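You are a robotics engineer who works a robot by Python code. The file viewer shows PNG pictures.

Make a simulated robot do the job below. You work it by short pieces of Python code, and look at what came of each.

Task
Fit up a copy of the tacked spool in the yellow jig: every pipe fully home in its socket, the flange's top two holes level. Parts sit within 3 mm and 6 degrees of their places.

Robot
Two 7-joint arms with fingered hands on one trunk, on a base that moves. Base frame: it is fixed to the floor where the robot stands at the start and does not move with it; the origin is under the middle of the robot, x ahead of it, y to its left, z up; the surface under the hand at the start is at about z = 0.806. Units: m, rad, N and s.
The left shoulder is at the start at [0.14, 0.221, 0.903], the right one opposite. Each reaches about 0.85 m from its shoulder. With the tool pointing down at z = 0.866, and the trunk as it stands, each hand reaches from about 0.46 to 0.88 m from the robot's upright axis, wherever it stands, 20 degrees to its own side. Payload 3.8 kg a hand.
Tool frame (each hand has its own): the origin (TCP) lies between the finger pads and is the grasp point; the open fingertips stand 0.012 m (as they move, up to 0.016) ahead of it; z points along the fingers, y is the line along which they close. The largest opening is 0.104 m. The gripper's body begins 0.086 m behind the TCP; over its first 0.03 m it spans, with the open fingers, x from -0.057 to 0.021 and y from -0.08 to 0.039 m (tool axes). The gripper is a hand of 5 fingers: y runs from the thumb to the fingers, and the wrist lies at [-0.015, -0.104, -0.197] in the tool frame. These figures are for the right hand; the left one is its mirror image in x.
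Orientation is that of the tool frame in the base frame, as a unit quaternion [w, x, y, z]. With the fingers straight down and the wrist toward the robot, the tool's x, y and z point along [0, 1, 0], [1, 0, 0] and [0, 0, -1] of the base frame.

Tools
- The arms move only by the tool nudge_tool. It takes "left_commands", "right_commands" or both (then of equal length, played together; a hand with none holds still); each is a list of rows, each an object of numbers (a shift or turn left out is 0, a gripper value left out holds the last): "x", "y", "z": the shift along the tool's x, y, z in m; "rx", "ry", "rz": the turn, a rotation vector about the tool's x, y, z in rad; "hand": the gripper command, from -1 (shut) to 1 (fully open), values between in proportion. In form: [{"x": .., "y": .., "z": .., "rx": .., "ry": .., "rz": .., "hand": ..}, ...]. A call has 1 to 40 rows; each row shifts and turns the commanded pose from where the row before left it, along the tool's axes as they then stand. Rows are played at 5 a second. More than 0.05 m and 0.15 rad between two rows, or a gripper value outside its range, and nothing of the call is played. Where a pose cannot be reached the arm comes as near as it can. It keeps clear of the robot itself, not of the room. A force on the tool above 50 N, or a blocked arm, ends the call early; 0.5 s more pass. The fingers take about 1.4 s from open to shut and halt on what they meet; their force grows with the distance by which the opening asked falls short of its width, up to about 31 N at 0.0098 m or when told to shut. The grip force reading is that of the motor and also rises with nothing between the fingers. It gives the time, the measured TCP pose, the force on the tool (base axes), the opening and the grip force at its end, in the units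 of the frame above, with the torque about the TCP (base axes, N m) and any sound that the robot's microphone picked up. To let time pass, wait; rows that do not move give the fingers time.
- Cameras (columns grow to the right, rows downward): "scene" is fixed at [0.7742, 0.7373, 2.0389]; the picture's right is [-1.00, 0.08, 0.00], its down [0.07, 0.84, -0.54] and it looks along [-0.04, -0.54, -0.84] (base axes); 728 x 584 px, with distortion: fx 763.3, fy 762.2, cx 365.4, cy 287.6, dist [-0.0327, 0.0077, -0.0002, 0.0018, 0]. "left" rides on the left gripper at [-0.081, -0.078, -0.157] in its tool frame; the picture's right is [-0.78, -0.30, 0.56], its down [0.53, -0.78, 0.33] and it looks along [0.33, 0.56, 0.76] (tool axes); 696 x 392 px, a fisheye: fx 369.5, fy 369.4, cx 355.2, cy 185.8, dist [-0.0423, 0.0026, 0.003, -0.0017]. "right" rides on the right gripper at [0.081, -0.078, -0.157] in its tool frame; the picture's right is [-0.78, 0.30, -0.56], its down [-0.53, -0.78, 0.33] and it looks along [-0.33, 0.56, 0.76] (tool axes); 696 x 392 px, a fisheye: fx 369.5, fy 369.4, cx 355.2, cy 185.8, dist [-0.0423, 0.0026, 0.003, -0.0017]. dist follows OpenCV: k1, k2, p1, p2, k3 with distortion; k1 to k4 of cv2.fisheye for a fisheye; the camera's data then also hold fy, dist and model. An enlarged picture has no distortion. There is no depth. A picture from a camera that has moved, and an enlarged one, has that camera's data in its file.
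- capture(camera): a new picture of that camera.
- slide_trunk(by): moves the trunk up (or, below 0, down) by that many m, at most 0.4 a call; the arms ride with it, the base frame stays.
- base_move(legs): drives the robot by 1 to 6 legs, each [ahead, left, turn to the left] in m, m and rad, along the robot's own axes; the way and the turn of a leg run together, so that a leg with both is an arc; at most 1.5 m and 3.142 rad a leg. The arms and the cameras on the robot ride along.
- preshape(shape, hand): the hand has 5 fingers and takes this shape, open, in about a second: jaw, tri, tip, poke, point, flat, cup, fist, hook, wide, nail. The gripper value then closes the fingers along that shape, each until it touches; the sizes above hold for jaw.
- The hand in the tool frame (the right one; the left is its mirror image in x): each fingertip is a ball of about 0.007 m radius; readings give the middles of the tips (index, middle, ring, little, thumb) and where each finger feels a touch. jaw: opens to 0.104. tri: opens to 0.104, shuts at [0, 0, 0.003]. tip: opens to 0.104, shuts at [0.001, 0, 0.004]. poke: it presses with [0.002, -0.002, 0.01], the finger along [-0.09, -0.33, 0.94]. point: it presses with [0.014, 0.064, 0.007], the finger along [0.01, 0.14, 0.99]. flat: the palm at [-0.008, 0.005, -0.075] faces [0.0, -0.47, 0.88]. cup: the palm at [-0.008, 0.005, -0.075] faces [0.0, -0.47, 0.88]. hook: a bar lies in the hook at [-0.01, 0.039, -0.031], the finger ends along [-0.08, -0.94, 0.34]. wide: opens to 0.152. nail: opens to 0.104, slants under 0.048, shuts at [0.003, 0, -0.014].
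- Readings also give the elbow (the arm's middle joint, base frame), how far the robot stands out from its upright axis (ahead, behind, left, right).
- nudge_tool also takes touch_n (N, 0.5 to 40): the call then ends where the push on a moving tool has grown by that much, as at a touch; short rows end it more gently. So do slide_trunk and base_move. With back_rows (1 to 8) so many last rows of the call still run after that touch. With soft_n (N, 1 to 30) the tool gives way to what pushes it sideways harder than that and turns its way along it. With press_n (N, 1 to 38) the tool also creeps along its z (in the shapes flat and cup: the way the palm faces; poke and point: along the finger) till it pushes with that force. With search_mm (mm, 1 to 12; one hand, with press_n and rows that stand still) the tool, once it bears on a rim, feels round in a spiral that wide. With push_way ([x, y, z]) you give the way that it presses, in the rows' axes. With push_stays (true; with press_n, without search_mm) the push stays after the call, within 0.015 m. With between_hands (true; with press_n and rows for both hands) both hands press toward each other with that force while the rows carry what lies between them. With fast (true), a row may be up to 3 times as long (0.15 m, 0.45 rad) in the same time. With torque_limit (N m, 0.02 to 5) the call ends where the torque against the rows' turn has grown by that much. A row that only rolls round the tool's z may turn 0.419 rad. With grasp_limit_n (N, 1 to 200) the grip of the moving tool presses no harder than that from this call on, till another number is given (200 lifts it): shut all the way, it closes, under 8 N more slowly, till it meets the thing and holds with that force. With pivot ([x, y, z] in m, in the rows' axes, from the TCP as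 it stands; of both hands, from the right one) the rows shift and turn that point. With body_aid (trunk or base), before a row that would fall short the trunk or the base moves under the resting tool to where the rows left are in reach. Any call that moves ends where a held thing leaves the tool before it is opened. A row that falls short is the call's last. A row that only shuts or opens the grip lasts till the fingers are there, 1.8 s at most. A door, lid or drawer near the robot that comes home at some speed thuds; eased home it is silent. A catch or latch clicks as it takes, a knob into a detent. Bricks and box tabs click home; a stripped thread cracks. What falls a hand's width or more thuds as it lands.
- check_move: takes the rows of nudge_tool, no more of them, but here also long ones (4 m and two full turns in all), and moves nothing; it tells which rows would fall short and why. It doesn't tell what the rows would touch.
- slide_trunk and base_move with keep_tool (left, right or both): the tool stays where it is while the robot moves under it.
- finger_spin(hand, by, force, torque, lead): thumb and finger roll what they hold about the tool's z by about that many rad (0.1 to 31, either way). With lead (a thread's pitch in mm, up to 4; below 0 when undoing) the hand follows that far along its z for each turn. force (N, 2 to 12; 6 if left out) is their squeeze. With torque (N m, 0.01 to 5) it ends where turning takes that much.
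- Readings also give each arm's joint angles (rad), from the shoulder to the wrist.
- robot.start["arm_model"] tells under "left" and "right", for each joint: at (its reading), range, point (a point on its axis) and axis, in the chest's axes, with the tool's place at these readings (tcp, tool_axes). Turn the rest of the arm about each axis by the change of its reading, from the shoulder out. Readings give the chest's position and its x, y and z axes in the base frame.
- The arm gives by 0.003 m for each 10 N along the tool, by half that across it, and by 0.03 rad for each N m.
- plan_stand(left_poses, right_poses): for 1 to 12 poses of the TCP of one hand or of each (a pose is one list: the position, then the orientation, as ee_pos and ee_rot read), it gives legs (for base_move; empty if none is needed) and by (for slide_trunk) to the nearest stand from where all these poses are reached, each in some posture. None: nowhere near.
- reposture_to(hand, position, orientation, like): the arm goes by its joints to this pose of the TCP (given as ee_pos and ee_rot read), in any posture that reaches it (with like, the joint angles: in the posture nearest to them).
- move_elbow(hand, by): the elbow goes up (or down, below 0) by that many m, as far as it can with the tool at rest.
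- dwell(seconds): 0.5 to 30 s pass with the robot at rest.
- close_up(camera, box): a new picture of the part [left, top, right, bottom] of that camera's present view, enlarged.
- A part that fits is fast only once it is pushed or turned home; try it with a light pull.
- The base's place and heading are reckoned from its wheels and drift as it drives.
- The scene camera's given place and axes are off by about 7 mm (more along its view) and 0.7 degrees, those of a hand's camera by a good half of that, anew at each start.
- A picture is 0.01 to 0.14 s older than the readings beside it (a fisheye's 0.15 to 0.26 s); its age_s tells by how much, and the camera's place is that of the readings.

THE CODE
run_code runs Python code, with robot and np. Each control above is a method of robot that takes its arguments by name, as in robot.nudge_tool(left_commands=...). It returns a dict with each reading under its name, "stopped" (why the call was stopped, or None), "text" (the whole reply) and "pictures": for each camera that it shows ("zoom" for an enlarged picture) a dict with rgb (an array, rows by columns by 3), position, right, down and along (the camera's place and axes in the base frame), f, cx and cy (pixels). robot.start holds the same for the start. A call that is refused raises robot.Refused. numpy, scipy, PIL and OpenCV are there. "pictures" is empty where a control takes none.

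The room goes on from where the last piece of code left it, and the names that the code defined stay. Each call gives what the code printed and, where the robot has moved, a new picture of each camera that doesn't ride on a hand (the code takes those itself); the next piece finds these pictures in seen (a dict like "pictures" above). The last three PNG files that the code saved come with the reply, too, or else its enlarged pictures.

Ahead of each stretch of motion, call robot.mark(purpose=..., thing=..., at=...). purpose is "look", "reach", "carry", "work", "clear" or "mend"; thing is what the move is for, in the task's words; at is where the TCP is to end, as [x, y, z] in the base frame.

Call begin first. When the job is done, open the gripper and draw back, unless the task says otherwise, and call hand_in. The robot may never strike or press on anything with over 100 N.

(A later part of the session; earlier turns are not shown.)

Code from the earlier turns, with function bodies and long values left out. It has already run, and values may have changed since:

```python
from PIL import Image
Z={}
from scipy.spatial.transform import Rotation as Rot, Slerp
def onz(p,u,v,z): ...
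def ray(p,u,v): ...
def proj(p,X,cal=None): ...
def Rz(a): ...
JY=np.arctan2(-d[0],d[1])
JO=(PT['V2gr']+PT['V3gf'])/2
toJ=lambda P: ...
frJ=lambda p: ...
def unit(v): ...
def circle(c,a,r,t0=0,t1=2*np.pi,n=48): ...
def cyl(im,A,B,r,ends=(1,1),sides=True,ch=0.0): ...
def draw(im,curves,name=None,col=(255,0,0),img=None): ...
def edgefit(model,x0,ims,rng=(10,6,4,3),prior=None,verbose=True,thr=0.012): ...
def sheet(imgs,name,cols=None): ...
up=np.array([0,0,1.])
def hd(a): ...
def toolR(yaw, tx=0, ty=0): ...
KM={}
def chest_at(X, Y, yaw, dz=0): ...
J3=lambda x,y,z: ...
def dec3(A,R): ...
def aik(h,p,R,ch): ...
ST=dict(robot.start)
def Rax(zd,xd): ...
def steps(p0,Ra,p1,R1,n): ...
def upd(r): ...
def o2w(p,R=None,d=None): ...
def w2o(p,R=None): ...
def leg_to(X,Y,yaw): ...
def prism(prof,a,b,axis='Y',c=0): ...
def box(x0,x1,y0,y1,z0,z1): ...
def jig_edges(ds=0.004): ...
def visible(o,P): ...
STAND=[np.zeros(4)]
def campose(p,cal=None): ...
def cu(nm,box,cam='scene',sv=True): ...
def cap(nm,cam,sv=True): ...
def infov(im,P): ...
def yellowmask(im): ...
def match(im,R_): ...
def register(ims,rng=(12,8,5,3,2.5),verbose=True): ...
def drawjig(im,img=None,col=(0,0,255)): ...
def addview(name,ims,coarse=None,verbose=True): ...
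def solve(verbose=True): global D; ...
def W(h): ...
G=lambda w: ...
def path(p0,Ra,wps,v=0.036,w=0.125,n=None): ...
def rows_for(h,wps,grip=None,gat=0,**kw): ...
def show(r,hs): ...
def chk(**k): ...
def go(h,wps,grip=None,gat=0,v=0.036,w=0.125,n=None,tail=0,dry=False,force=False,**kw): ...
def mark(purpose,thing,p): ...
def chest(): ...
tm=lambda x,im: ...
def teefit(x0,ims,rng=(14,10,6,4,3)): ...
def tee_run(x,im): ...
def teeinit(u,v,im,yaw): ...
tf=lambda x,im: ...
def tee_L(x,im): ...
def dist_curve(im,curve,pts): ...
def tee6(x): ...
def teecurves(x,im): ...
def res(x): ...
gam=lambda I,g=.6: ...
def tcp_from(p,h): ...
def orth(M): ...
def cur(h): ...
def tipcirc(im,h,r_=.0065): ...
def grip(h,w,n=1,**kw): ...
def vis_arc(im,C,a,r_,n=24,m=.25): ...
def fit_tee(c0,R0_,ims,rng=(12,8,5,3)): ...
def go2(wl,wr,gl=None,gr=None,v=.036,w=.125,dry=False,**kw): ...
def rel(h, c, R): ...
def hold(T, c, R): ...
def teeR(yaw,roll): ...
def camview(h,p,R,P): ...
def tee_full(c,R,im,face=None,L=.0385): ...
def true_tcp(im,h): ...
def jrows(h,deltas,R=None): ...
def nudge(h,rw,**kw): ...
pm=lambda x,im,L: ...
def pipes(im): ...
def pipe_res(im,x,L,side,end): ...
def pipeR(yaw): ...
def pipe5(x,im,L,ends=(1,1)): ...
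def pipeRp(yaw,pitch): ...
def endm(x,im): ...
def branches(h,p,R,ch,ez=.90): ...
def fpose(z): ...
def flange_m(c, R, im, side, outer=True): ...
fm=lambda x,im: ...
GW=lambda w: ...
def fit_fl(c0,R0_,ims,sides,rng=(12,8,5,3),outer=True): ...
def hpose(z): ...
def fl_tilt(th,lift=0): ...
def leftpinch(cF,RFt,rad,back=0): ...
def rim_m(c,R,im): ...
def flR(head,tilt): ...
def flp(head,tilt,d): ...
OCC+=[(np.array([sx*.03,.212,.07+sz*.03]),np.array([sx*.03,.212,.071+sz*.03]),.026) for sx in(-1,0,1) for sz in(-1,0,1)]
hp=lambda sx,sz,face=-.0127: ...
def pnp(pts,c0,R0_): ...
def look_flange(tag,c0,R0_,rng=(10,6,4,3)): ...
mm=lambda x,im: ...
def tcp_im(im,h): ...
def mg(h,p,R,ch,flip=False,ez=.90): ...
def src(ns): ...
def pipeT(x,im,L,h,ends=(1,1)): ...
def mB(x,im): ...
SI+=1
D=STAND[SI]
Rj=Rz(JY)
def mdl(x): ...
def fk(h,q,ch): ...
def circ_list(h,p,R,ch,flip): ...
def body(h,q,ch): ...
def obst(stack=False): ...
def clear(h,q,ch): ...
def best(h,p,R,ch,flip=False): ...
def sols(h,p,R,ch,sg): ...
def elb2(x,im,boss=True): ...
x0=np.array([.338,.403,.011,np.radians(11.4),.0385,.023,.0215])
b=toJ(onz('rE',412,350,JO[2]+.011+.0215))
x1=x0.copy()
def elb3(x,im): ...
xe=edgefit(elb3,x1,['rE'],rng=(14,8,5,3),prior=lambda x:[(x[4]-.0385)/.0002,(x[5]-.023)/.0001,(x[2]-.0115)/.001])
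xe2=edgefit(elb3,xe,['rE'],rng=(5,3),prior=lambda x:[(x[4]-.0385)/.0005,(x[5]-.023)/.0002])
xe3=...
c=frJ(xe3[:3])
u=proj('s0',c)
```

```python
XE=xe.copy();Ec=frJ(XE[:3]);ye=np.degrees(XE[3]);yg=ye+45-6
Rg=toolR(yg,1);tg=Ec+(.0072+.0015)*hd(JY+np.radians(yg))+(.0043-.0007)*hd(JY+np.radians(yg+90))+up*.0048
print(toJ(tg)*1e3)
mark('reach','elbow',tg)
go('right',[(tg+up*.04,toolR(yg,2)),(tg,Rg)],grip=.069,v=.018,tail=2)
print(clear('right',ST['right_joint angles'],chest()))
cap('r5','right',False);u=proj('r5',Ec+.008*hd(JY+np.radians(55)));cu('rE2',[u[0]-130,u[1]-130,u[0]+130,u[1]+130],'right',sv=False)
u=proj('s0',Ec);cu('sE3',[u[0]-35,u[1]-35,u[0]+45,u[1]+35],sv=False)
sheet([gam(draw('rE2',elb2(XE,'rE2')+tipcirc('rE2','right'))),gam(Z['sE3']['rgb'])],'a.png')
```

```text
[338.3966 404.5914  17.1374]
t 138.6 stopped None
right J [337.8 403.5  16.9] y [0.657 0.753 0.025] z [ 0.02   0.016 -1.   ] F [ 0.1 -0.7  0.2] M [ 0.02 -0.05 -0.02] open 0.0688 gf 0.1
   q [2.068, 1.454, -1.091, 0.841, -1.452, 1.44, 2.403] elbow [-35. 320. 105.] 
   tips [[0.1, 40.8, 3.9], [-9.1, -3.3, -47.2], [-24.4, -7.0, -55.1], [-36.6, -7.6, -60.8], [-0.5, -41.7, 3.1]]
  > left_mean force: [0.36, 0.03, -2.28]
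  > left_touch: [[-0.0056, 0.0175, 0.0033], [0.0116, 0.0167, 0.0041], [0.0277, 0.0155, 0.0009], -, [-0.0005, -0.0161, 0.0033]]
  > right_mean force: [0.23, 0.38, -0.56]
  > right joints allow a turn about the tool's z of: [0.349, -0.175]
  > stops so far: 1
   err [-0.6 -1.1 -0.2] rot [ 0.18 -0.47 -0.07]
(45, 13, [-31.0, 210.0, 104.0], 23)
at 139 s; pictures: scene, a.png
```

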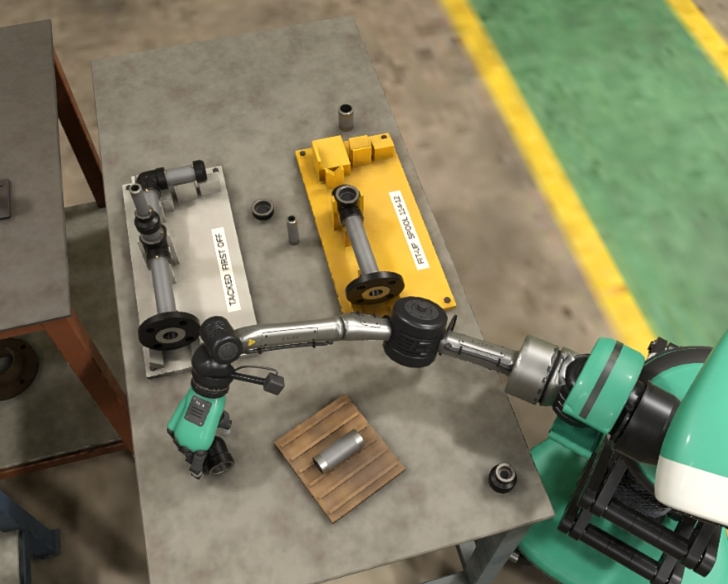

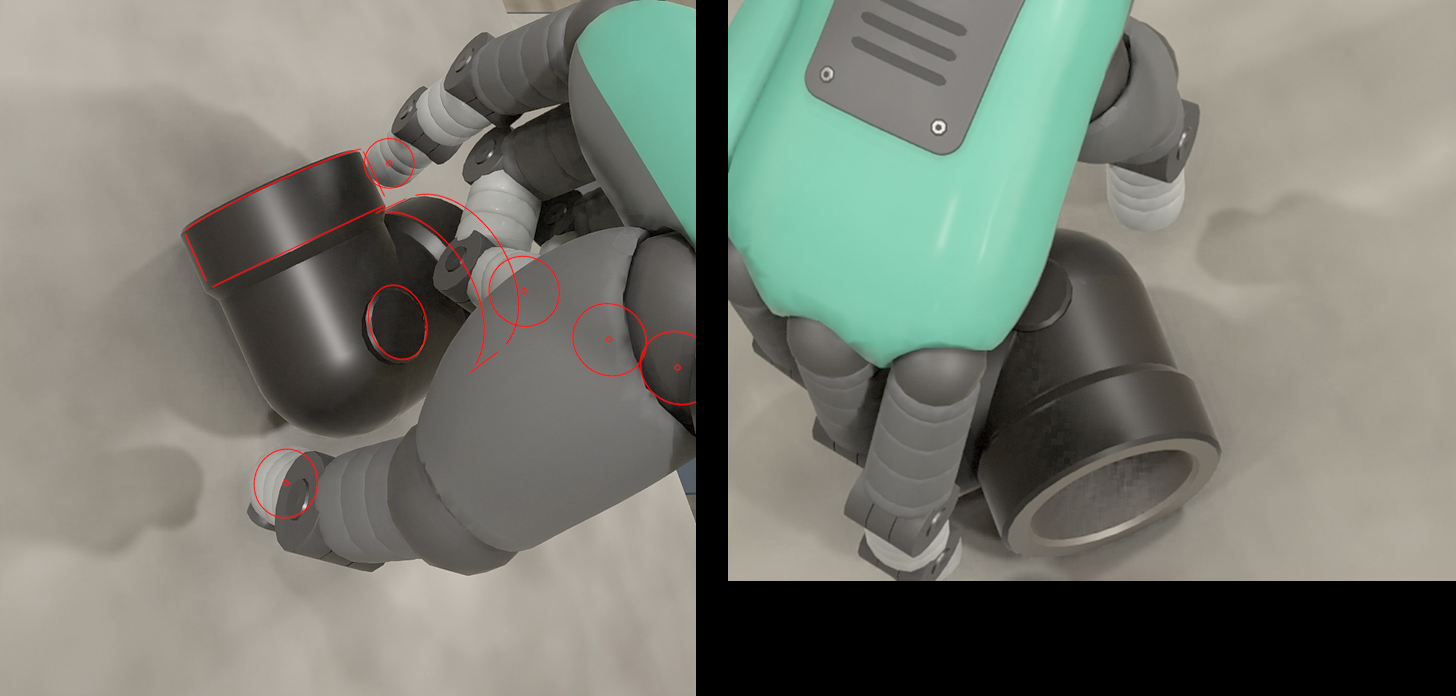

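```python
p,R=W('right');Re=Rz(JY+XE[3])
for i in(0,4): print(((p+R@np.array(ST['right_fingertips'][i])-Ec)@Re*1e3).round(1))
r=grip('right',0,n=1,grasp_limit_n=200)
p,R=W('right')
for i in(0,4): print(((p+R@np.array(ST['right_fingertips'][i])-Ec)@Re*1e3).round(1))
cap('r5','right',False);u=proj('r5',Ec+.008*hd(JY+np.radians(55)));cu('rE2',[u[0]-130,u[1]-130,u[0]+130,u[1]+130],'right',sv=False)
u=proj('s0',Ec);cu('sE3',[u[0]-35,u[1]-30,u[0]+45,u[1]+40],sv=False)
sheet([gam(draw('rE2',elb2(XE,'rE2')+tipcirc('rE2','right'))),gam(Z['sE3']['rgb'])],'a.png')
```

```text
[35.5 33.1  1.7]
[-28.3 -19.2   0.4]
t 140.1 stopped None
right J [337.6 403.3  17.1] y [0.658 0.753 0.024] z [ 0.019  0.016 -1.   ] F [-1.  -0.5  0.4] M [-0.08  0.05 -0.01] open 0.0411 gf 31.0
   q [2.07, 1.454, -1.089, 0.84, -1.454, 1.442, 2.403] elbow [-35. 320. 105.] 
   tips [[-1.7, 29.6, 2.6], [-8.7, -3.9, -52.8], [-25.2, -7.6, -60.1], [-35.8, -8.0, -66.2], [0.9, -31.6, 2.4]]
  > left_mean force: [0.09, -0.02, -2.93]
  > left_touch: [[-0.0057, 0.0184, 0.003], [0.011, 0.0168, 0.0033], [0.0272, 0.016, 0.0014], -, [0.0008, -0.0155, 0.0029]]
  > right_mean force: [-0.17, -0.18, -0.17]
  > right_touch: [[-0.0023, 0.0279, 0.003], -, -, -, [0.0006, -0.028, 0.0033]]
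  > right joints allow a turn about the tool's z of: [0.349, -0.175]
  > stops so far: 1
[27.7 24.4  2.9]
[-21.6 -12.    1.6]
at 140 s; pictures: scene, a.png
```

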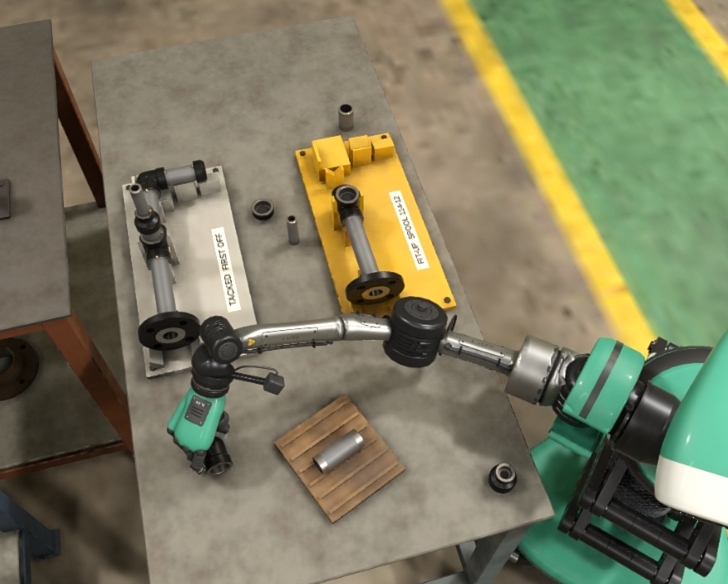

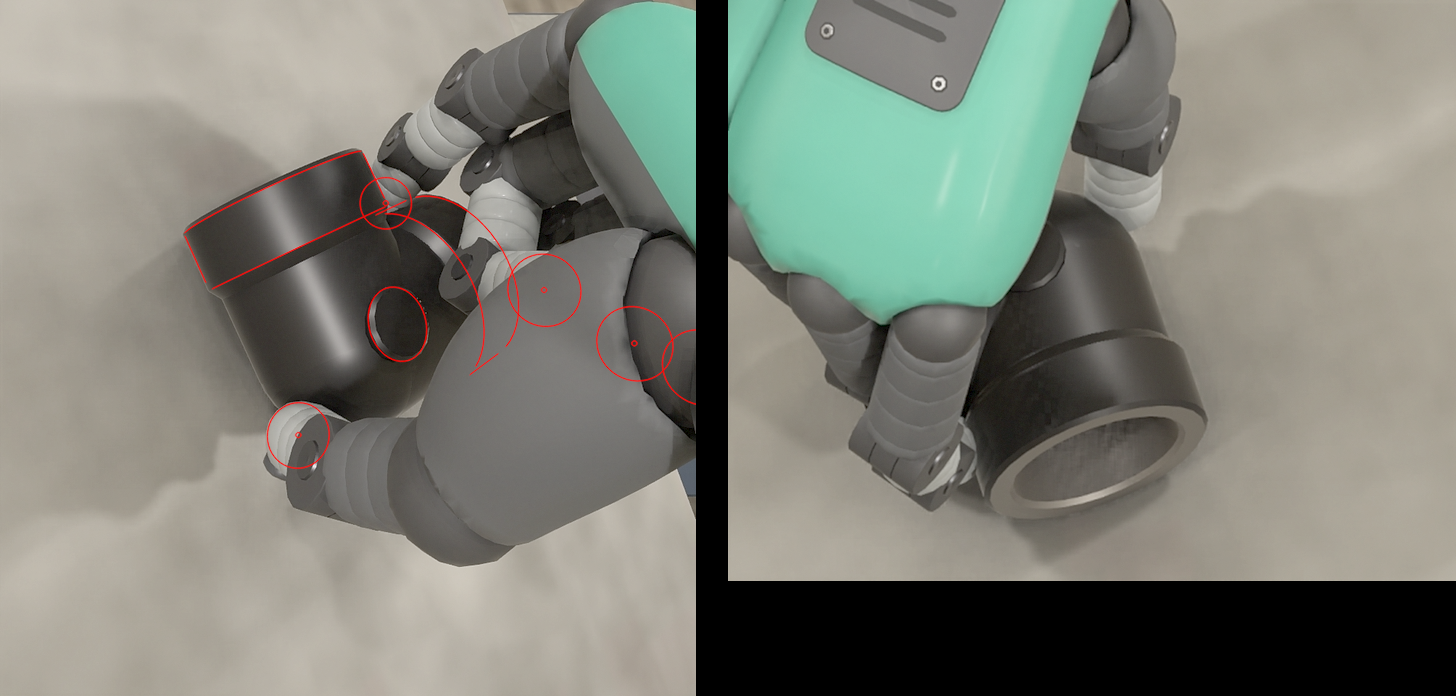

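```python
def jac(h,q,ch):
    P,A,t,Rt=fk(h,q,ch);return np.array([np.r_[np.cross(a,t-p),a] for p,a in zip(P,A)]).T,t,Rt
def track(h,q,poses,ch,k0=0.):
    q=np.array(q,float);out=[];lo,hi=KM[h]['lo'],KM[h]['hi']
    for p,R in poses:
        for it in range(6):
            J,t,Rt=jac(h,q,ch);e=np.r_[p-t,Rot.from_matrix(R@Rt.T).as_rotvec()]
            m=np.minimum(q-lo,hi-q);Wi=np.diag(np.clip(m/.15,.02,1))
            q=q+Wi@J.T@np.linalg.solve(J@Wi@J.T+1e-7*np.eye(6),e)
            q=np.clip(q,lo+.01,hi-.01)
        out.append(q.copy())
    return np.array(out)
def test(h,qa,qb,ch):
    a=fk(h,qa,ch)[2:];b=fk(h,qb,ch)[2:];_,o=path(*a,[b],v=.01,w=.04);Q=track(h,qa,o,ch)
    print(Q[-1].round(2),np.round(qb,2),(toJ(fk(h,Q[-1],ch)[0][3])*1e3).round(),(toJ(fk(h,qb,ch)[0][3])*1e3).round())
ch=chest()
test('right',[2.395,1.089,-1.028,2.011,-1.382,1.688,-2.276],[2.559,0.93,-0.963,1.74,-1.342,1.899,-2.323],ch)
test('right',[2.173,1.466,-1.018,0.904,-1.485,1.522,2.457],[2.068,1.454,-1.091,0.841,-1.452,1.44,2.403],ch)
test('left',[2.327,1.621,-1.525,1.895,2.016,-1.206,-0.496],[2.597,1.215,-1.253,2.019,1.695,-1.672,0.665],ch)
```

```text
[ 2.58  0.94 -0.99  1.74 -1.33  1.89 -2.33] [ 2.56  0.93 -0.96  1.74 -1.34  1.9  -2.32] [ -5. 436. 201.] [ -4. 439. 199.]
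[ 2.07  1.45 -1.09  0.84 -1.45  1.44  2.4 ] [ 2.07  1.45 -1.09  0.84 -1.45  1.44  2.4 ] [-34. 321. 105.] [-34. 321. 105.]
[ 2.64  1.22 -1.3   2.02  1.7  -1.66  0.66] [ 2.6   1.22 -1.25  2.02  1.7  -1.67  0.66] [-670. 1086.  167.] [-667. 1087.  165.]
at 140 s; pictures: none, as the robot has not moved
```

```python
def sim(h,q,wps,ch,verbose=False):
    a=fk(h,q,ch)[2:];_,o=path(*a,wps,v=.02,w=.07);Q=track(h,q,o,ch);lo,hi=KM[h]['lo'],KM[h]['hi']
    M=np.minimum(Q-lo,hi-Q);cl=[clear(h,x,ch) for x in Q];i=int(np.argmin([c_[0] for c_ in cl]));err=max(np.linalg.norm(fk(h,x,ch)[2]-p[0]) for x,p in zip(Q,o))
    s=f"marg {M.min():.2f}(J{M.min(0).argmin()+1}) clear {cl[i][:3]} tb {min(c_[3] for c_ in cl)} err {err*1e3:.0f} q {Q[-1].round(2).tolist()} el {(toJ(fk(h,Q[-1],ch)[0][3])*1e3).round().tolist()}"
    if verbose: print(s)
    return Q[-1],s
def base_now():
    x,y,h=ST['robot x, y, heading'];b=toJ(o2w([x,y,0]));return np.array([b[0],b[1],np.degrees(h+D[3]-JY)])
def arc(b0,b1,n=12):
    th=np.radians(b1[2]-b0[2]);out=[];d=np.array(b1[:2])-b0[:2]
    for t_ in np.linspace(0,1,n):
        if abs(th)<1e-3: p_=b0[:2]+d*t_
        else:
            z=complex(*d)*(np.exp(1j*th*t_)-1)/(np.exp(1j*th)-1);p_=b0[:2]+np.array([z.real,z.imag])
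        out.append([*p_,b0[2]+np.degrees(th)*t_])
    return np.array(out)
b0=base_now();ch=chest();print(b0,(toJ(ch[0])-toJ(chest_at(*b0)[0]))*1e3)
p,R=W('right');qr=np.array(ST['right_joint angles']);ql=np.array(ST['left_joint angles'])
for cp,yw,tx in(((60,640,190),130,0),((40,680,200),140,10),((70,600,210),120,10),((70,600,210),120,20)):
    q1,s=sim('right',qr,[(p+up*.03,R),(J3(300,425,110),toolR(58,4)),(J3(*cp),toolR(yw,tx))],ch);print(cp,yw,tx,s)
    for legs in([(-.56,.40,-3),(-.53,.02,-3)],):
        bb=np.vstack([arc(b0,np.array(legs[0])),arc(np.array(legs[0]),np.array(legs[1]))])
        print('   base maxX',bb[:,0].max().round(3),min([clear('right',q1,chest_at(*b)) for b in bb]),min([clear('left',ql,chest_at(*b)) for b in bb]),'tcp end',(toJ(fk('right',q1,chest_at(*bb[-1]))[2])*1e3).round(),(toJ(fk('left',ql,chest_at(*bb[-1]))[2])*1e3).round())
```

```text
[-0.5251  0.5662 42.2351] [-1.1557 -4.2249 -0.467 ]
(60, 640, 190) 130 0 marg 0.01(J6) clear (45, 13, [-31.0, 210.0, 104.0]) tb 23 err 1 q [2.48, 1.17, -1.21, 1.41, -0.83, 2.0, 2.3] el [-7.0, 384.0, 158.0]
   base maxX -0.521 (-4, 13, [-25.0, 210.0, 108.0], 61) (139, 13, [-116.0, 574.0, 30.0], 259) tcp end [ -62. -341.  192.] [-16. 230. 191.]
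(40, 680, 200) 140 10 marg 0.01(J6) clear (45, 13, [-31.0, 210.0, 104.0]) tb 23 err 0 q [2.27, 1.05, -0.96, 1.33, -0.74, 2.0, 2.28] el [9.0, 422.0, 143.0]
   base maxX -0.521 (-22, 13, [-25.0, 210.0, 108.0], 55) (139, 13, [-116.0, 574.0, 30.0], 259) tcp end [ -47. -298.  202.] [-16. 230. 191.]
(70, 600, 210) 120 10 marg 0.01(J6) clear (45, 13, [-31.0, 210.0, 104.0]) tb 23 err 0 q [2.28, 1.27, -0.88, 1.38, -0.83, 1.99, 2.43] el [-14.0, 359.0, 133.0]
   base maxX -0.521 (-23, 13, [-37.0, 210.0, 99.0], 50) (139, 13, [-116.0, 574.0, 30.0], 259) tcp end [ -83. -376.  211.] [-16. 230. 191.]
(70, 600, 210) 120 20 marg 0.09(J6) clear (45, 13, [-31.0, 210.0, 104.0]) tb 23 err 0 q [2.2, 1.36, -0.88, 1.39, -0.68, 1.87, 2.37] el [-24.0, 338.0, 122.0]
   base maxX -0.521 (-23, 13, [-37.0, 210.0, 99.0], 46) (139, 13, [-116.0, 574.0, 30.0], 259) tcp end [ -83. -376.  211.] [-16. 230. 191.]
at 140 s; pictures: none, as the robot has not moved
```

```python
S3=(-.53,.02,-3)
for cp,yw,tx in(((70,620,165),115,0),((60,640,165),120,0),((50,660,165),125,5),((80,640,160),125,0)):
    q1,s=sim('right',qr,[(p+up*.03,R),(J3(300,425,100),toolR(58,4)),(J3(*cp),toolR(yw,tx))],ch);print(cp,yw,tx,s)
    for legs in([(-.60,.52,-3),S3],[(-.62,.48,-3),S3]):
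        bb=np.vstack([arc(b0,np.array(legs[0])),arc(np.array(legs[0]),np.array(legs[1]))])
        print('   base maxX',bb[:,0].max().round(3),min([clear('right',q1,chest_at(*b)) for b in bb]),min([clear('left',ql,chest_at(*b)) for b in bb]),'tcp end',(toJ(fk('right',q1,chest_at(*bb[-1]))[2])*1e3).round())
    print('   place',sim('right',q1,[(J3(-5,-178,112),toolR(129,0)),(J3(-5,-178,64),toolR(129,0))],chest_at(*S3))[1])
for S3 in((-.53,.02,-3),(-.53,.05,-10),(-.56,.03,0),(-.53,.02,8)):
    c3=chest_at(*S3);print(S3)
    q1,s=sim('left',ql,[(J3(0,-20,165),toolR(5,6)),(J3(0,-110,120),toolR(3,6)),(J3(0,-110,63),toolR(3,6))],c3);print(' B',s)
    q2,s=sim('left',q1,[(J3(0,-100,150),toolR(0,6)),(J3(0,200,170),toolR(-70,0)),(J3(0,205,100),toolR(-90,0))],c3);print(' fl',s)
    q3,s=sim('left',q2,[(J3(10,215,160),toolR(-85,0)),(J3(115,455,90),toolR(-68,5)),(J3(118,459,20),toolR(-68,5))],c3);print(' Cpick',s)
    q4,s=sim('left',q3,[(J3(118,459,80),toolR(-68,5)),(J3(-60,150,190),toolR(-80,5)),(J3(-100,-165,130),toolR(-90,5)),(J3(-100,-165,63),toolR(-90,5))],c3);print(' Cplace',s)
```

```text
(70, 620, 165) 115 0 marg 0.09(J6) clear (39, 13, [-31.0, 210.0, 104.0]) tb 23 err 0 q [2.24, 1.31, -0.95, 1.56, -0.96, 1.92, 2.48] el [-16.0, 353.0, 126.0]
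   base maxX -0.525 (-5, 13, [-42.0, 210.0, 94.0], 53) (143, 13, [-116.0, 574.0, 30.0], 259) tcp end [ -69. -362.  166.]
   base maxX -0.525 (-7, 13, [-42.0, 210.0, 94.0], 53) (145, 13, [-116.0, 574.0, 30.0], 259) tcp end [ -69. -362.  166.]
   place marg 0.01(J6) clear (97, 26, [0.0, -190.0, 78.0]) tb 63 err 0 q [2.18, 0.78, -1.25, 1.46, -0.83, 1.92, 1.8] el [-185.0, -407.0, 129.0]
(60, 640, 165) 120 0 marg 0.09(J6) clear (40, 13, [-31.0, 210.0, 104.0]) tb 23 err 0 q [2.24, 1.25, -0.96, 1.55, -0.93, 1.92, 2.45] el [-9.0, 368.0, 128.0]
   base maxX -0.525 (-4, 13, [-42.0, 210.0, 94.0], 54) (143, 13, [-116.0, 574.0, 30.0], 259) tcp end [ -61. -341.  167.]
   base maxX -0.525 (-9, 13, [-42.0, 210.0, 94.0], 54) (145, 13, [-116.0, 574.0, 30.0], 259) tcp end [ -61. -341.  167.]
   place marg 0.01(J6) clear (97, 26, [0.0, -190.0, 78.0]) tb 63 err 0 q [2.18, 0.78, -1.25, 1.46, -0.83, 1.92, 1.8] el [-185.0, -407.0, 129.0]
(50, 660, 165) 125 5 marg 0.13(J6) clear (39, 13, [-31.0, 210.0, 104.0]) tb 23 err 0 q [2.21, 1.23, -0.96, 1.54, -0.85, 1.87, 2.4] el [-5.0, 374.0, 126.0]
   base maxX -0.525 (-4, 13, [-42.0, 210.0, 94.0], 53) (143, 13, [-116.0, 574.0, 30.0], 259) tcp end [ -54. -320.  167.]
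   base maxX -0.525 (-10, 13, [-42.0, 210.0, 94.0], 53) (145, 13, [-116.0, 574.0, 30.0], 259) tcp end [ -54. -320.  167.]
   place marg 0.01(J6) clear (97, 26, [0.0, -190.0, 78.0]) tb 62 err 0 q [2.17, 0.78, -1.25, 1.46, -0.83, 1.92, 1.81] el [-184.0, -407.0, 128.0]
(80, 640, 160) 125 0 marg 0.03(J6) clear (42, 13, [-31.0, 210.0, 104.0]) tb 23 err 0 q [2.24, 1.2, -0.97, 1.44, -0.95, 1.98, 2.33] el [-3.0, 381.0, 130.0]
   base maxX -0.525 (1, 13, [-42.0, 210.0, 94.0], 65) (143, 13, [-116.0, 574.0, 30.0], 259) tcp end [ -47. -355.  162.]
   base maxX -0.525 (-6, 13, [-37.0, 210.0, 99.0], 55) (145, 13, [-116.0, 574.0, 30.0], 259) tcp end [ -47. -355.  162.]
   place marg 0.01(J6) clear (97, 26, [0.0, -190.0, 78.0]) tb 63 err 0 q [2.18, 0.78, -1.26, 1.46, -0.83, 1.91, 1.8] el [-185.0, -407.0, 129.0]
(-0.53, 0.02, -3)
 B marg 0.22(J6) clear (86, 26, [-95.0, -165.0, 83.0]) tb 148 err 0 q [2.58, 0.13, -1.57, 1.74, 1.36, -1.65, 1.69] el [-122.0, 228.0, 240.0]
 fl marg 0.29(J1) clear (86, 26, [-95.0, -165.0, 83.0]) tb 73 err 0 q [2.17, 1.11, -1.11, 1.73, 2.2, -1.64, -0.69] el [-211.0, 473.0, 123.0]
 Cpick marg 0.13(J6) clear (78, 17, [-116.0, 574.0, 30.0]) tb 46 err 0 q [2.08, 1.11, -1.16, 0.86, 2.02, -1.73, -1.24] el [-210.0, 474.0, 107.0]
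 Cplace marg 0.12(J6) clear (52, 13, [-37.0, 210.0, 99.0]) tb 46 err 0 q [2.33, 0.3, -1.37, 1.81, 1.86, -1.04, 0.05] el [-98.0, 277.0, 175.0]
(-0.53, 0.05, -10)
 B marg 0.15(J6) clear (82, 13, [-25.0, 210.0, 108.0]) tb 105 err 0 q [2.57, 0.2, -1.58, 1.77, 1.35, -1.71, 1.74] el [-96.0, 226.0, 236.0]
 fl marg 0.24(J6) clear (82, 13, [-25.0, 210.0, 108.0]) tb 56 err 0 q [2.22, 1.27, -1.15, 1.83, 2.22, -1.61, -0.63] el [-197.0, 490.0, 122.0]
 Cpick marg 0.16(J6) clear (71, 17, [-116.0, 574.0, 30.0]) tb 46 err 0 q [2.08, 1.37, -1.22, 1.07, 2.1, -1.67, -1.17] el [-217.0, 503.0, 104.0]
 Cplace marg 0.15(J6) clear (43, 13, [-31.0, 210.0, 104.0]) tb 46 err 0 q [2.35, 0.39, -1.4, 1.85, 1.82, -1.03, 0.14] el [-73.0, 277.0, 179.0]
(-0.56, 0.03, 0)
 B marg 0.28(J6) clear (86, 26, [-95.0, -165.0, 83.0]) tb 153 err 0 q [2.56, 0.02, -1.58, 1.56, 1.33, -1.59, 1.58] el [-161.0, 225.0, 232.0]
 fl marg 0.31(J1) clear (86, 26, [-95.0, -165.0, 83.0]) tb 109 err 0 q [2.16, 0.91, -1.11, 1.56, 2.13, -1.66, -0.72] el [-220.0, 464.0, 126.0]
 Cpick marg 0.12(J6) clear (92, 17, [-116.0, 574.0, 30.0]) tb 53 err 11 q [2.12, 0.85, -1.12, 0.57, 1.91, -1.76, -1.32] el [-205.0, 451.0, 119.0]
 Cplace marg 0.01(J1) clear (92, 17, [-116.0, 574.0, 30.0]) tb 49 err 1110 q [-1.14, -0.39, -2.56, 0.04, -2.85, -2.0, 2.99] el [-679.0, 123.0, 130.0]
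(-0.53, 0.02, 8)
 B marg 0.25(J1) clear (86, 26, [-95.0, -165.0, 83.0]) tb 153 err 0 q [2.62, -0.13, -1.56, 1.52, 1.38, -1.54, 1.59] el [-170.0, 225.0, 244.0]
 fl marg 0.26(J1) clear (86, 26, [-95.0, -165.0, 83.0]) tb 107 err 0 q [2.13, 0.75, -1.08, 1.56, 2.11, -1.66, -0.71] el [-216.0, 468.0, 124.0]
 Cpick marg 0.13(J6) clear (88, 17, [-116.0, 574.0, 30.0]) tb 52 err 0 q [2.11, 0.72, -1.13, 0.61, 1.93, -1.74, -1.29] el [-208.0, 460.0, 118.0]
 Cplace marg 0.12(J6) clear (65, 13, [-42.0, 210.0, 94.0]) tb 52 err 8 q [2.28, 0.0, -1.32, 1.59, 1.86, -1.08, -0.07] el [-135.0, 270.0, 164.0]
at 140 s; pictures: none, as the robot has not moved
```

```python
S3=(-.53,.02,0)
for cp,yw,tx in(((60,640,165),120,0),((50,660,170),125,5)):
    r_,d=aik('right',J3(*cp),toolR(yw,tx),ch);Q,M,E=r_;Ej=(E-JO)@Rj
    for i in np.where((Q[:,5]>0)&(Q[:,2]<-.3)&(M>0)&(Q[:,0]>1))[0]:
        q1=Q[i];o=[]
        for legs in([(-.60,.50,0),S3],[(-.60,.38,10),S3]):
            bb=np.vstack([arc(b0,np.array(legs[0])),arc(np.array(legs[0]),np.array(legs[1]))]);o.append((round(bb[:,0].max(),3),min([clear('right',q1,chest_at(*b)) for b in bb])[0]))
        print((Ej[i]*1e3).round(),round(M[i],2),q1.round(2),o,sim('right',q1,[(J3(-5,-178,112),toolR(129,0)),(J3(-5,-178,64),toolR(129,0))],chest_at(*S3))[1][:16])
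```

```text
[-31. 343. 168.] 0.07 [ 2.9   1.29 -1.77  1.55 -0.77  1.79  2.33] [(np.float64(-0.525), 29), (np.float64(-0.525), 15)] marg 0.07(J1) cl
[-23. 349. 154.] 0.18 [ 2.66  1.3  -1.48  1.55 -0.82  1.83  2.37] [(np.float64(-0.525), 14), (np.float64(-0.525), 0)] marg 0.06(J6) cl
[-16. 358. 141.] 0.14 [ 2.44  1.28 -1.21  1.55 -0.88  1.87  2.41] [(np.float64(-0.525), 3), (np.float64(-0.525), -13)] marg 0.01(J6) cl
[ -9. 367. 129.] 0.09 [ 2.25  1.25 -0.97  1.55 -0.93  1.92  2.45] [(np.float64(-0.525), -5), (np.float64(-0.525), -20)] marg 0.01(J6) cl
[ -3. 378. 117.] 0.04 [ 2.1   1.21 -0.77  1.55 -0.98  1.96  2.49] [(np.float64(-0.525), -12), (np.float64(-0.525), -33)] marg 0.01(J6) cl
[-27. 351. 169.] 0.13 [ 2.84  1.27 -1.74  1.53 -0.68  1.75  2.27] [(np.float64(-0.525), 28), (np.float64(-0.525), 14)] marg 0.11(J6) cl
[-19. 357. 156.] 0.22 [ 2.63  1.27 -1.47  1.53 -0.73  1.79  2.32] [(np.float64(-0.525), 14), (np.float64(-0.525), 0)] marg 0.06(J6) cl
[-12. 365. 143.] 0.18 [ 2.43  1.25 -1.22  1.53 -0.79  1.83  2.36] [(np.float64(-0.525), 4), (np.float64(-0.525), -11)] marg 0.01(J6) cl
[ -6. 374. 130.] 0.14 [ 2.25  1.22 -1.    1.53 -0.85  1.87  2.4 ] [(np.float64(-0.525), -3), (np.float64(-0.525), -21)] marg 0.01(J6) cl
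[  0. 385. 118.] 0.1 [ 2.11  1.19 -0.81  1.53 -0.9   1.91  2.44] [(np.float64(-0.525), -13), (np.float64(-0.525), -35)] marg 0.01(J6) cl
[  5. 396. 107.] 0.05 [ 2.01  1.14 -0.65  1.53 -0.95  1.96  2.48] [(np.float64(-0.525), -21), (np.float64(-0.525), -43)] marg 0.01(J6) cl
[ 10. 409.  97.] 0.0 [ 1.93  1.08 -0.52  1.53 -1.    2.    2.51] [(np.float64(-0.525), -22), (np.float64(-0.525), -43)] marg 0.01(J6) cl
at 140 s; pictures: none, as the robot has not moved
```

```python
S3=(-.53,.02,0)
q1,s=sim('right',qr,[(p+up*.03,R),(J3(300,430,100),toolR(58,4)),(J3(50,660,165),toolR(125,5))],ch);print(s)
res=[]
for X in(-.62,-.65,-.68,-.71):
  for Y in(.56,.50,.44,.38):
    for yw in(0,10,20,30):
        m=np.array([X,Y,yw]);bb=np.vstack([arc(b0,m,10),arc(m,np.array(S3),14)])
        if bb[:,0].max()>-.52: continue
        cl=min([clear('right',q1,chest_at(*b))[0] for b in bb]);L=np.linalg.norm(np.diff(bb[:,:2],axis=0),axis=1).sum()
        if cl>30: res.append((round(L,3),cl,X,Y,yw))
for r_ in sorted(res)[:14]: print(r_)
```

```text
marg 0.13(J6) clear (41, 13, [-31.0, 210.0, 104.0]) tb 23 err 0 q [2.2, 1.23, -0.95, 1.54, -0.86, 1.87, 2.4] el [-5.0, 374.0, 126.0]
(np.float64(0.682), 31, -0.65, 0.56, 20)
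(np.float64(0.719), 39, -0.68, 0.56, 20)
(np.float64(0.758), 45, -0.71, 0.56, 20)
at 140 s; pictures: none, as the robot has not moved
```

```python
p,R=W('right');TE0=rel('right',Ec,Rz(JY+XE[3]))
wp=[(p+up*.03,R),(J3(300,430,100),toolR(58,4)),(J3(50,660,165),toolR(125,5))]
mark('carry','elbow',J3(-5,-165,64))
go('right',wp,tail=1,v=.034,w=.12)
print(clear('right',ST['right_joint angles'],chest()))
p,R=W('right');c=p+R@TE0[0];cap('r6','right',False);u=proj('r6',c+.008*R[:,1]);cu('rE4',[u[0]-110,u[1]-110,u[0]+110,u[1]+110],'right',sv=False)
def elb4(c,Re,im):
    o,_=campose(Z[im]);out=[]
    for k in(0,1):
        a=Re[:,k];F=c+a*.0385
        out+=cyl(im,F-a*.0145,F,.0229,ends=(0,1),ch=.001);out.append(vis_arc(im,F-a*.015,a,.0229))
        if (o-F)@a>0.02: out.append(circle(F,a,.0172))
    return out+[circle(c+Re[:,2]*.021,Re[:,2],.008)]
Image.fromarray(gam(draw('rE4',elb4(c,R@TE0[1],'rE4')))).save('a.png')
```

```text
t 143.7 stopped None
right J [ 52.9 660.1 165.1] y [-0.568  0.818  0.086] z [-0.054  0.068 -0.996] F [ 0.6 -0.3 -4. ] M [ 0.    0.01 -0.01] open 0.04 gf 30.8
   q [2.164, 1.215, -0.915, 1.532, -0.874, 1.876, 2.403] elbow [ -8. 375. 127.] 
   tips [[-1.3, 29.5, 3.0], [-9.4, -2.0, -59.3], [-24.9, -4.2, -65.6], [-36.6, -6.6, -71.2], [-2.3, -32.2, 2.2]]
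  > left_touch: [[-0.0054, 0.0169, 0.0029], [0.0111, 0.0176, 0.0041], [0.0269, 0.0159, 0.0017], -, [0.0005, -0.0167, 0.0029]]
  > right_touch: [[-0.0005, 0.027, 0.0031], -, -, -, [-0.0035, -0.0272, 0.0029]]
  > right joints allow a turn about the tool's z of: [0.698, -0.349]
  > stops so far: 1
   err [2.9 0.1 0.1] rot [-0.23  0.27 -0.21]
(91, 13, [100.0, 450.0, 35.0], 29)
at 144 s; pictures: scene, a.png
```

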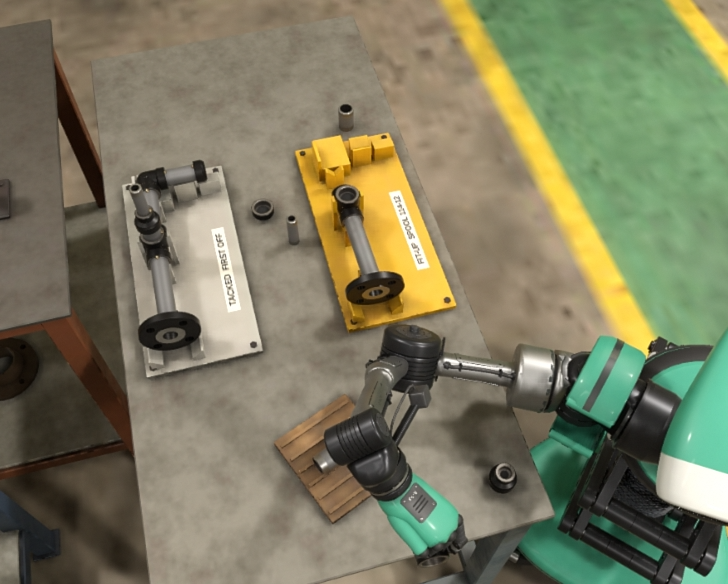

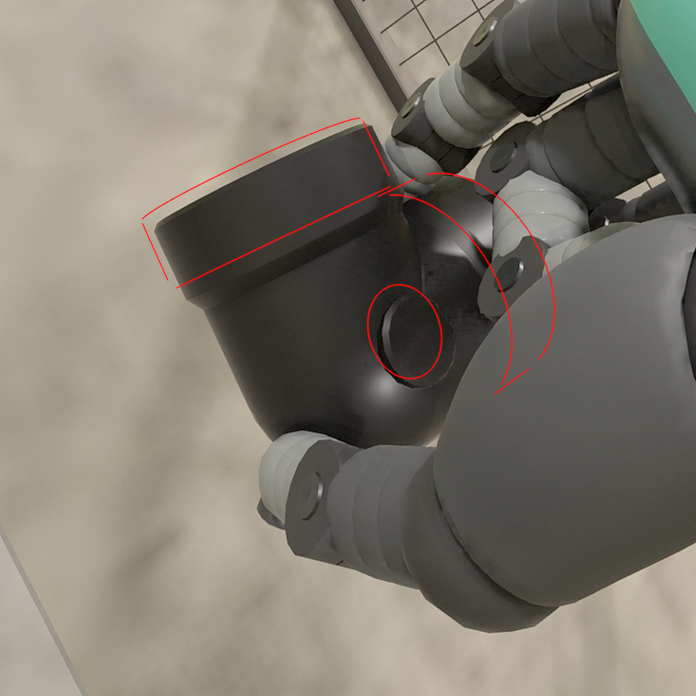

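```python
def fitE(T0,ims,rng=(16,10,6,4,3),h='right'):
    p,R=W(h)
    def cr(x): return p+R@(T0[0]+x[:3]),R@Rot.from_rotvec(x[3:]).as_matrix()@T0[1]
    def m(x,im):
        c,Re=cr(x);o=elb4(c,Re,im)
        if Z[im]['cam']=='right':
            # drop the parts that the thumb hides
            o=[k for k in o]
            a=Re[:,1];o+=cyl(im,c,c+a*.02,.0207,ends=(0,0))[:2]
        return o
    x=edgefit(m,np.zeros(6)+1e-5,ims,rng=rng,prior=lambda x:np.r_[x[:3]/.002,x[3:]/.08])
    c,Re=cr(x);print((x[:3]*1e3).round(1),np.degrees(x[3:]).round(1))
    return rel(h,c,Re),[gam(draw(im,m(x,im))) for im in ims]
TE1,ims=fitE(TE0,['rE4']);sheet(ims,'a.png')
b0=base_now();q1=np.array(ST['right_joint angles']);ql=np.array(ST['left_joint angles'])
for m in([-.68,.56,20],[-.68,.58,15],[-.66,.59,12],[-.65,.61,10]):
    m=np.array(m);bb=np.vstack([arc(b0,m,14),arc(m,np.array(S3),20)])
    print(m,bb[:,0].max().round(3),min([clear('right',q1,chest_at(*b)) for b in bb]),min([clear('left',ql,chest_at(*b)) for b in bb]),np.linalg.norm(np.diff(bb[:,:2],axis=0),axis=1).sum().round(3))
    print('  ',[(toJ(fk('right',q1,chest_at(*b))[2])*1e3).round().tolist() for b in bb[::6]])
```

```text
edgefit n 220 med 0.38 inl 0.8
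[-3.1  0.2  0.1] [-0.4  0.3 -1.1]
[-0.68  0.56 20.  ] -0.525 (39, 13, [-140.0, -165.0, 83.0], 135) (163, 13, [-116.0, 574.0, 30.0], 277) 0.719
   [[55.0, 667.0, 162.0], [-8.0, 551.0, 162.0], [-90.0, 449.0, 162.0], [-69.0, 283.0, 162.0], [-36.0, 53.0, 162.0], [-28.0, -179.0, 162.0]]
[-0.68  0.58 15.  ] -0.525 (36, 13, [-46.0, 210.0, 88.0], 57) (163, 13, [-116.0, 574.0, 30.0], 277) 0.738
   [[55.0, 667.0, 162.0], [-10.0, 535.0, 162.0], [-101.0, 421.0, 162.0], [-85.0, 259.0, 162.0], [-51.0, 39.0, 162.0], [-34.0, -184.0, 162.0]]
[-0.66  0.59 12.  ] -0.525 (31, 13, [-46.0, 210.0, 88.0], 57) (162, 13, [-116.0, 574.0, 30.0], 277) 0.724
   [[55.0, 667.0, 162.0], [-2.0, 526.0, 162.0], [-91.0, 403.0, 162.0], [-81.0, 243.0, 162.0], [-51.0, 29.0, 162.0], [-36.0, -187.0, 162.0]]
[-0.65  0.61 10.  ] -0.525 (33, 13, [-46.0, 210.0, 88.0], 57) (161, 13, [-116.0, 574.0, 30.0], 277) 0.737
   [[55.0, 667.0, 162.0], [0.0, 526.0, 162.0], [-88.0, 404.0, 162.0], [-81.0, 244.0, 162.0], [-53.0, 29.0, 162.0], [-37.0, -187.0, 162.0]]
at 144 s; pictures: a.png
```

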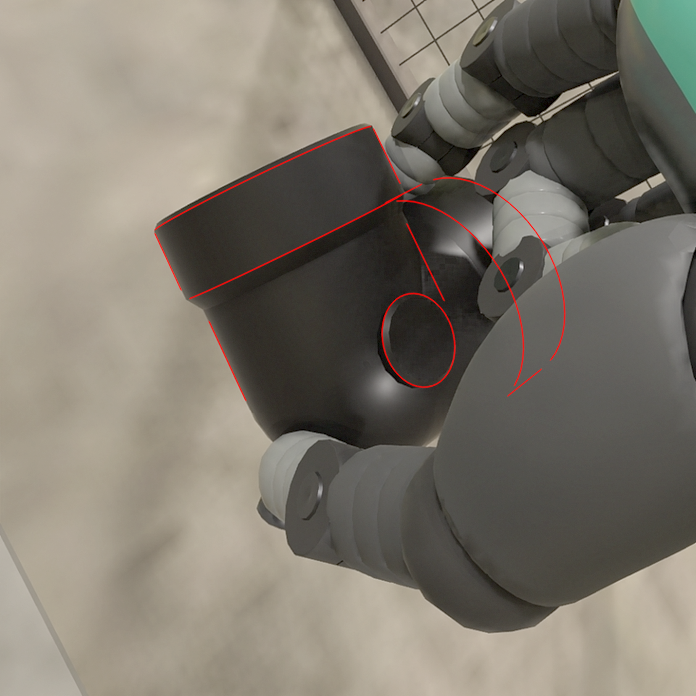

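```python
def leg_ab(a,b):
    dh=np.radians(b[2]-a[2]);d=(Rz(-np.radians(a[2]))@np.array([b[0]-a[0],b[1]-a[1],0]))[:2]
    if abs(dh)>1e-4:
        V=np.array([[np.sin(dh),-(1-np.cos(dh))],[1-np.cos(dh),np.sin(dh)]])/dh;d=np.linalg.solve(V,d)
    return [float(d[0]),float(d[1]),float(dh)]
S3=(-.527,.035,-1);m=[-.69,.56,20]
legs=[leg_ab(b0,m),leg_ab(m,S3)];print(legs,leg_to(*m))
mark('carry','middle pipe and elbow',J3(0,-110,63))
r=upd(robot.base_move(legs=legs))
STAND.append(STAND[-1].copy());SI+=1;D=STAND[SI]
show(r,['left','right']);print(base_now())
cap('r7','right');cap('l7','left');
```

```text
[[-0.14527817449654384, 0.08041119098297445, -0.3880757893517215], [0.07453103593827115, -0.5477635779755555, -0.3665191429188092]] [-0.14527817449654382, 0.0804111909829742, -0.3880757893517215]
t 148.4 stopped None
left J [-24.7 270.  189.2] y [ 0.978 -0.202  0.056] z [ 0.056 -0.007 -0.998] F [-0.3  0.1 -2.8] M [-0.03  0.02  0.  ] open 0.0243 gf 30.6
   q [2.627, 1.21, -1.265, 2.009, 1.705, -1.679, 0.663] elbow [-282.  520.  171.] 
   tips [[-7.3, 21.7, 4.4], [11.1, 20.5, 3.9], [28.1, 20.5, 0.1], [43.1, 18.4, -11.9], [-0.4, -19.4, 2.2]]
right J [ -39.1 -283.2  165.9] y [0.14  0.986 0.093] z [ 0.01   0.092 -0.996] F [ 0.3  0.6 -2.8] M [ 0.01 -0.    0.  ] open 0.0396 gf 31.2
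   q [2.161, 1.218, -0.913, 1.532, -0.871, 1.873, 2.403] elbow [-276. -452.  124.] 
   tips [[0.3, 29.6, 4.0], [-9.4, -2.0, -59.3], [-24.9, -4.2, -65.6], [-36.6, -6.6, -71.2], [-0.6, -30.8, 3.5]]
  > left_touch: [[-0.0066, 0.0169, 0.0028], [0.0106, 0.0173, 0.0042], [0.0273, 0.0156, 0.0021], -, [0.0002, -0.016, 0.0024]]
  > right_touch: [[0.0, 0.0273, 0.0031], -, -, -, [-0.0012, -0.0263, 0.0047]]
  > stops so far: 1
[-0.5303  0.0339 -0.6221]
at 148 s; pictures: scene, r7.png, l7.png
```

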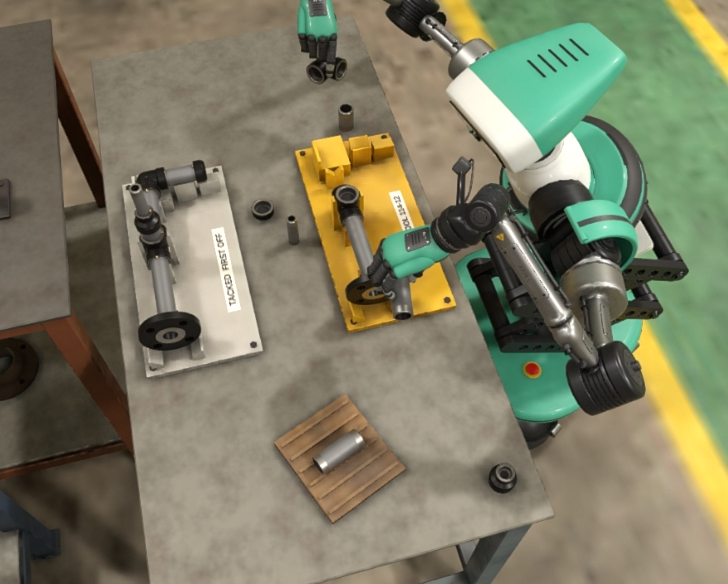

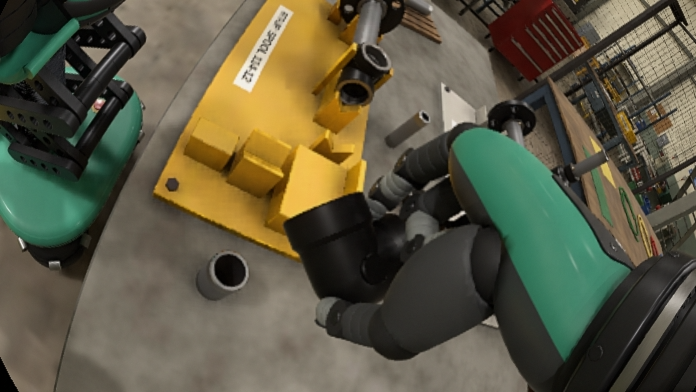

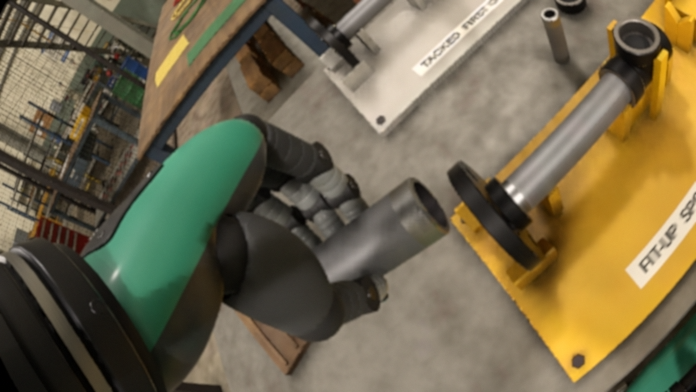

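```python
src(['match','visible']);print(OCC if len(str(OCC))<1500 else type(OCC))
cap('r7','right',False);cap('l7','left',False)
sheet([drawjig('r7'),drawjig('l7')],'a.png')
```

```text
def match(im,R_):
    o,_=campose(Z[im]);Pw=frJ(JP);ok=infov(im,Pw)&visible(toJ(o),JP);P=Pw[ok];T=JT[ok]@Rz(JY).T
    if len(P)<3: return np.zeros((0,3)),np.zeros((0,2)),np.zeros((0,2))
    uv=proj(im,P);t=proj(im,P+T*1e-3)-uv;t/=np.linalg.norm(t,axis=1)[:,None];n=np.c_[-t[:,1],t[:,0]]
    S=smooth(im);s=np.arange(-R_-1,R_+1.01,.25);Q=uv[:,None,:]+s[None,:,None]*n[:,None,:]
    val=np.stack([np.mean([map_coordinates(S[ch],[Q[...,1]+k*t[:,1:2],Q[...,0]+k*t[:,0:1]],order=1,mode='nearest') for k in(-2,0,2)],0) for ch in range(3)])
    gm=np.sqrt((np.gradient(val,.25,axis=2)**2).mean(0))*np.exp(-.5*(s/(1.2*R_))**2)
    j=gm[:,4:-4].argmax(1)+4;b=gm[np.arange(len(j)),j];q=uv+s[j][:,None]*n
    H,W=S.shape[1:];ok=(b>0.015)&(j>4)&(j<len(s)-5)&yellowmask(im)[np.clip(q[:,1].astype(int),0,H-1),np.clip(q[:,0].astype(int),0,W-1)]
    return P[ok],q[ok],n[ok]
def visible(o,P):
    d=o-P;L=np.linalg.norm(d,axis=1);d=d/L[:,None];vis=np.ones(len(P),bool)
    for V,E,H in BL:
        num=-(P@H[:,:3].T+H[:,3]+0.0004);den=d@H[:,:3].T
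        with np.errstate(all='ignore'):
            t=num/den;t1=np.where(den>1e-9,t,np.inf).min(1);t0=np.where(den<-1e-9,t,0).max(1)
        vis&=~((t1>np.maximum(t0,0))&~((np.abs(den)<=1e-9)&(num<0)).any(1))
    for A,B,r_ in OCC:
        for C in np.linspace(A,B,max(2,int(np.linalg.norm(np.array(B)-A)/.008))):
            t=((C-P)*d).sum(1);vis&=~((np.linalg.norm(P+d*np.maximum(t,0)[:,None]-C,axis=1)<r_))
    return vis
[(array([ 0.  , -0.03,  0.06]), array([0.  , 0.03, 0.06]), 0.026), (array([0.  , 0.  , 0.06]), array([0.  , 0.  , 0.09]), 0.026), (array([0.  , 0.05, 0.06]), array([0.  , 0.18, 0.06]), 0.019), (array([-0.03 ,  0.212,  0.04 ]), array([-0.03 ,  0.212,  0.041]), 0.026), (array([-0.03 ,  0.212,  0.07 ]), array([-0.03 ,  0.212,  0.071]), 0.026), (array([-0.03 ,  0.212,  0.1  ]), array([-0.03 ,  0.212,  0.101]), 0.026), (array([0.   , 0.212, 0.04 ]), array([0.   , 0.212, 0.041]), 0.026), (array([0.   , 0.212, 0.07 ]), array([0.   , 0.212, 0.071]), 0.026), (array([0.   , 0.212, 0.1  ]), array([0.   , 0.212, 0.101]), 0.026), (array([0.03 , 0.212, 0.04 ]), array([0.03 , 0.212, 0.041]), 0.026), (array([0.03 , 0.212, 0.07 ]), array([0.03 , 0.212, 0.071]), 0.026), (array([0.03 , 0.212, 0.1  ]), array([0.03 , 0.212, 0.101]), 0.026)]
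at 148 s; pictures: a.png
```

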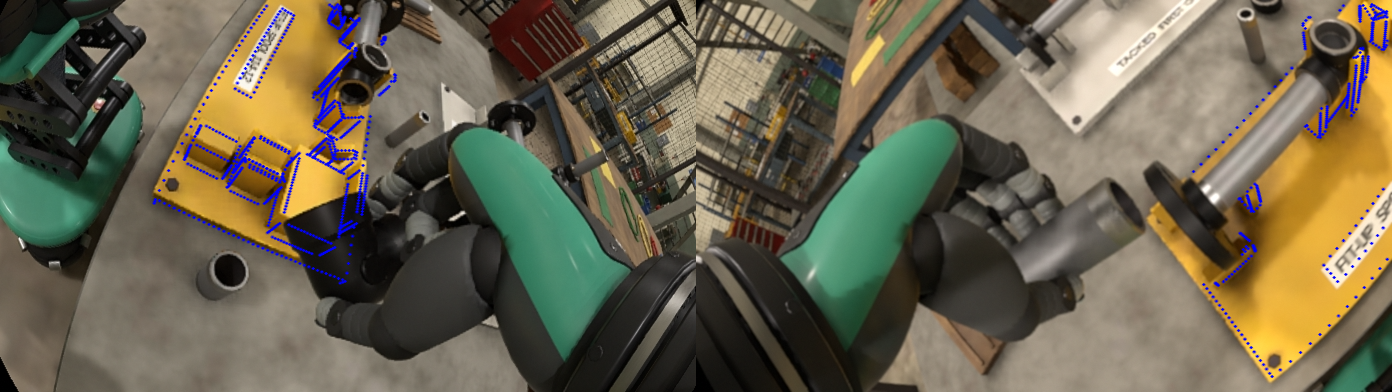

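```python
for im in('r7','l7'):
    Z[im].pop('true',None);register([im],rng=(10,7,5,3,2))
cu('r7a',[150,90,330,270],'right',sv=False);cu('r7b',[200,0,400,180],'right',sv=False)
cu('l7a',[520,0,696,200],'left',sv=False);cu('l7b',[450,170,696,392],'left',sv=False)
for k in('r7a','r7b'): Z[k]['true']=Z['r7']['true']
for k in('l7a','l7b'): Z[k]['true']=Z['l7']['true']
addview('R7',['r7a','r7b']);addview('L7',['l7a','l7b'])
solve()
sheet([drawjig('r7a'),drawjig('r7b')],'a.png');sheet([drawjig('l7a'),drawjig('l7b')],'b.png')
```

```text
['r7'] n 744 med 0.43 shift mm [ 4.8 -3.7  0.3] rot deg [-0.23 -0.02 -0.12]
['l7'] n 386 med 0.45 shift mm [ 0.6 -0.3 -3.8] rot deg [-0.62 -0.52  0.02]
['r7a', 'r7b'] n 1101 med 0.67 shift mm [-0.6 -1.5 -1.5] rot deg [0.3  0.04 0.07]
['l7a', 'l7b'] n 559 med 0.5 shift mm [1.6 0.1 0.7] rot deg [-0.    0.14 -0.09]
chi2 83.8 102 back -0.03
left [-0.8  0.6  1.6  3.1 -3.2  2.3] +- [0.5 0.5 0.7 1.4 1.3 1.2]
right [-1.7 -2.2  0.5  1.5  6.9  1.9] +- [0.7 0.6 0.8 1.7 1.7 1.3]
stand 3 [ 3.8 -5.5 -0.4 -1.5] +- [0.7 0.8 0.7 1.8]
last view noise [-0.1  0.4  0.3 -0.4 -0.3  0.2]
at 148 s; pictures: a.png, b.png
```

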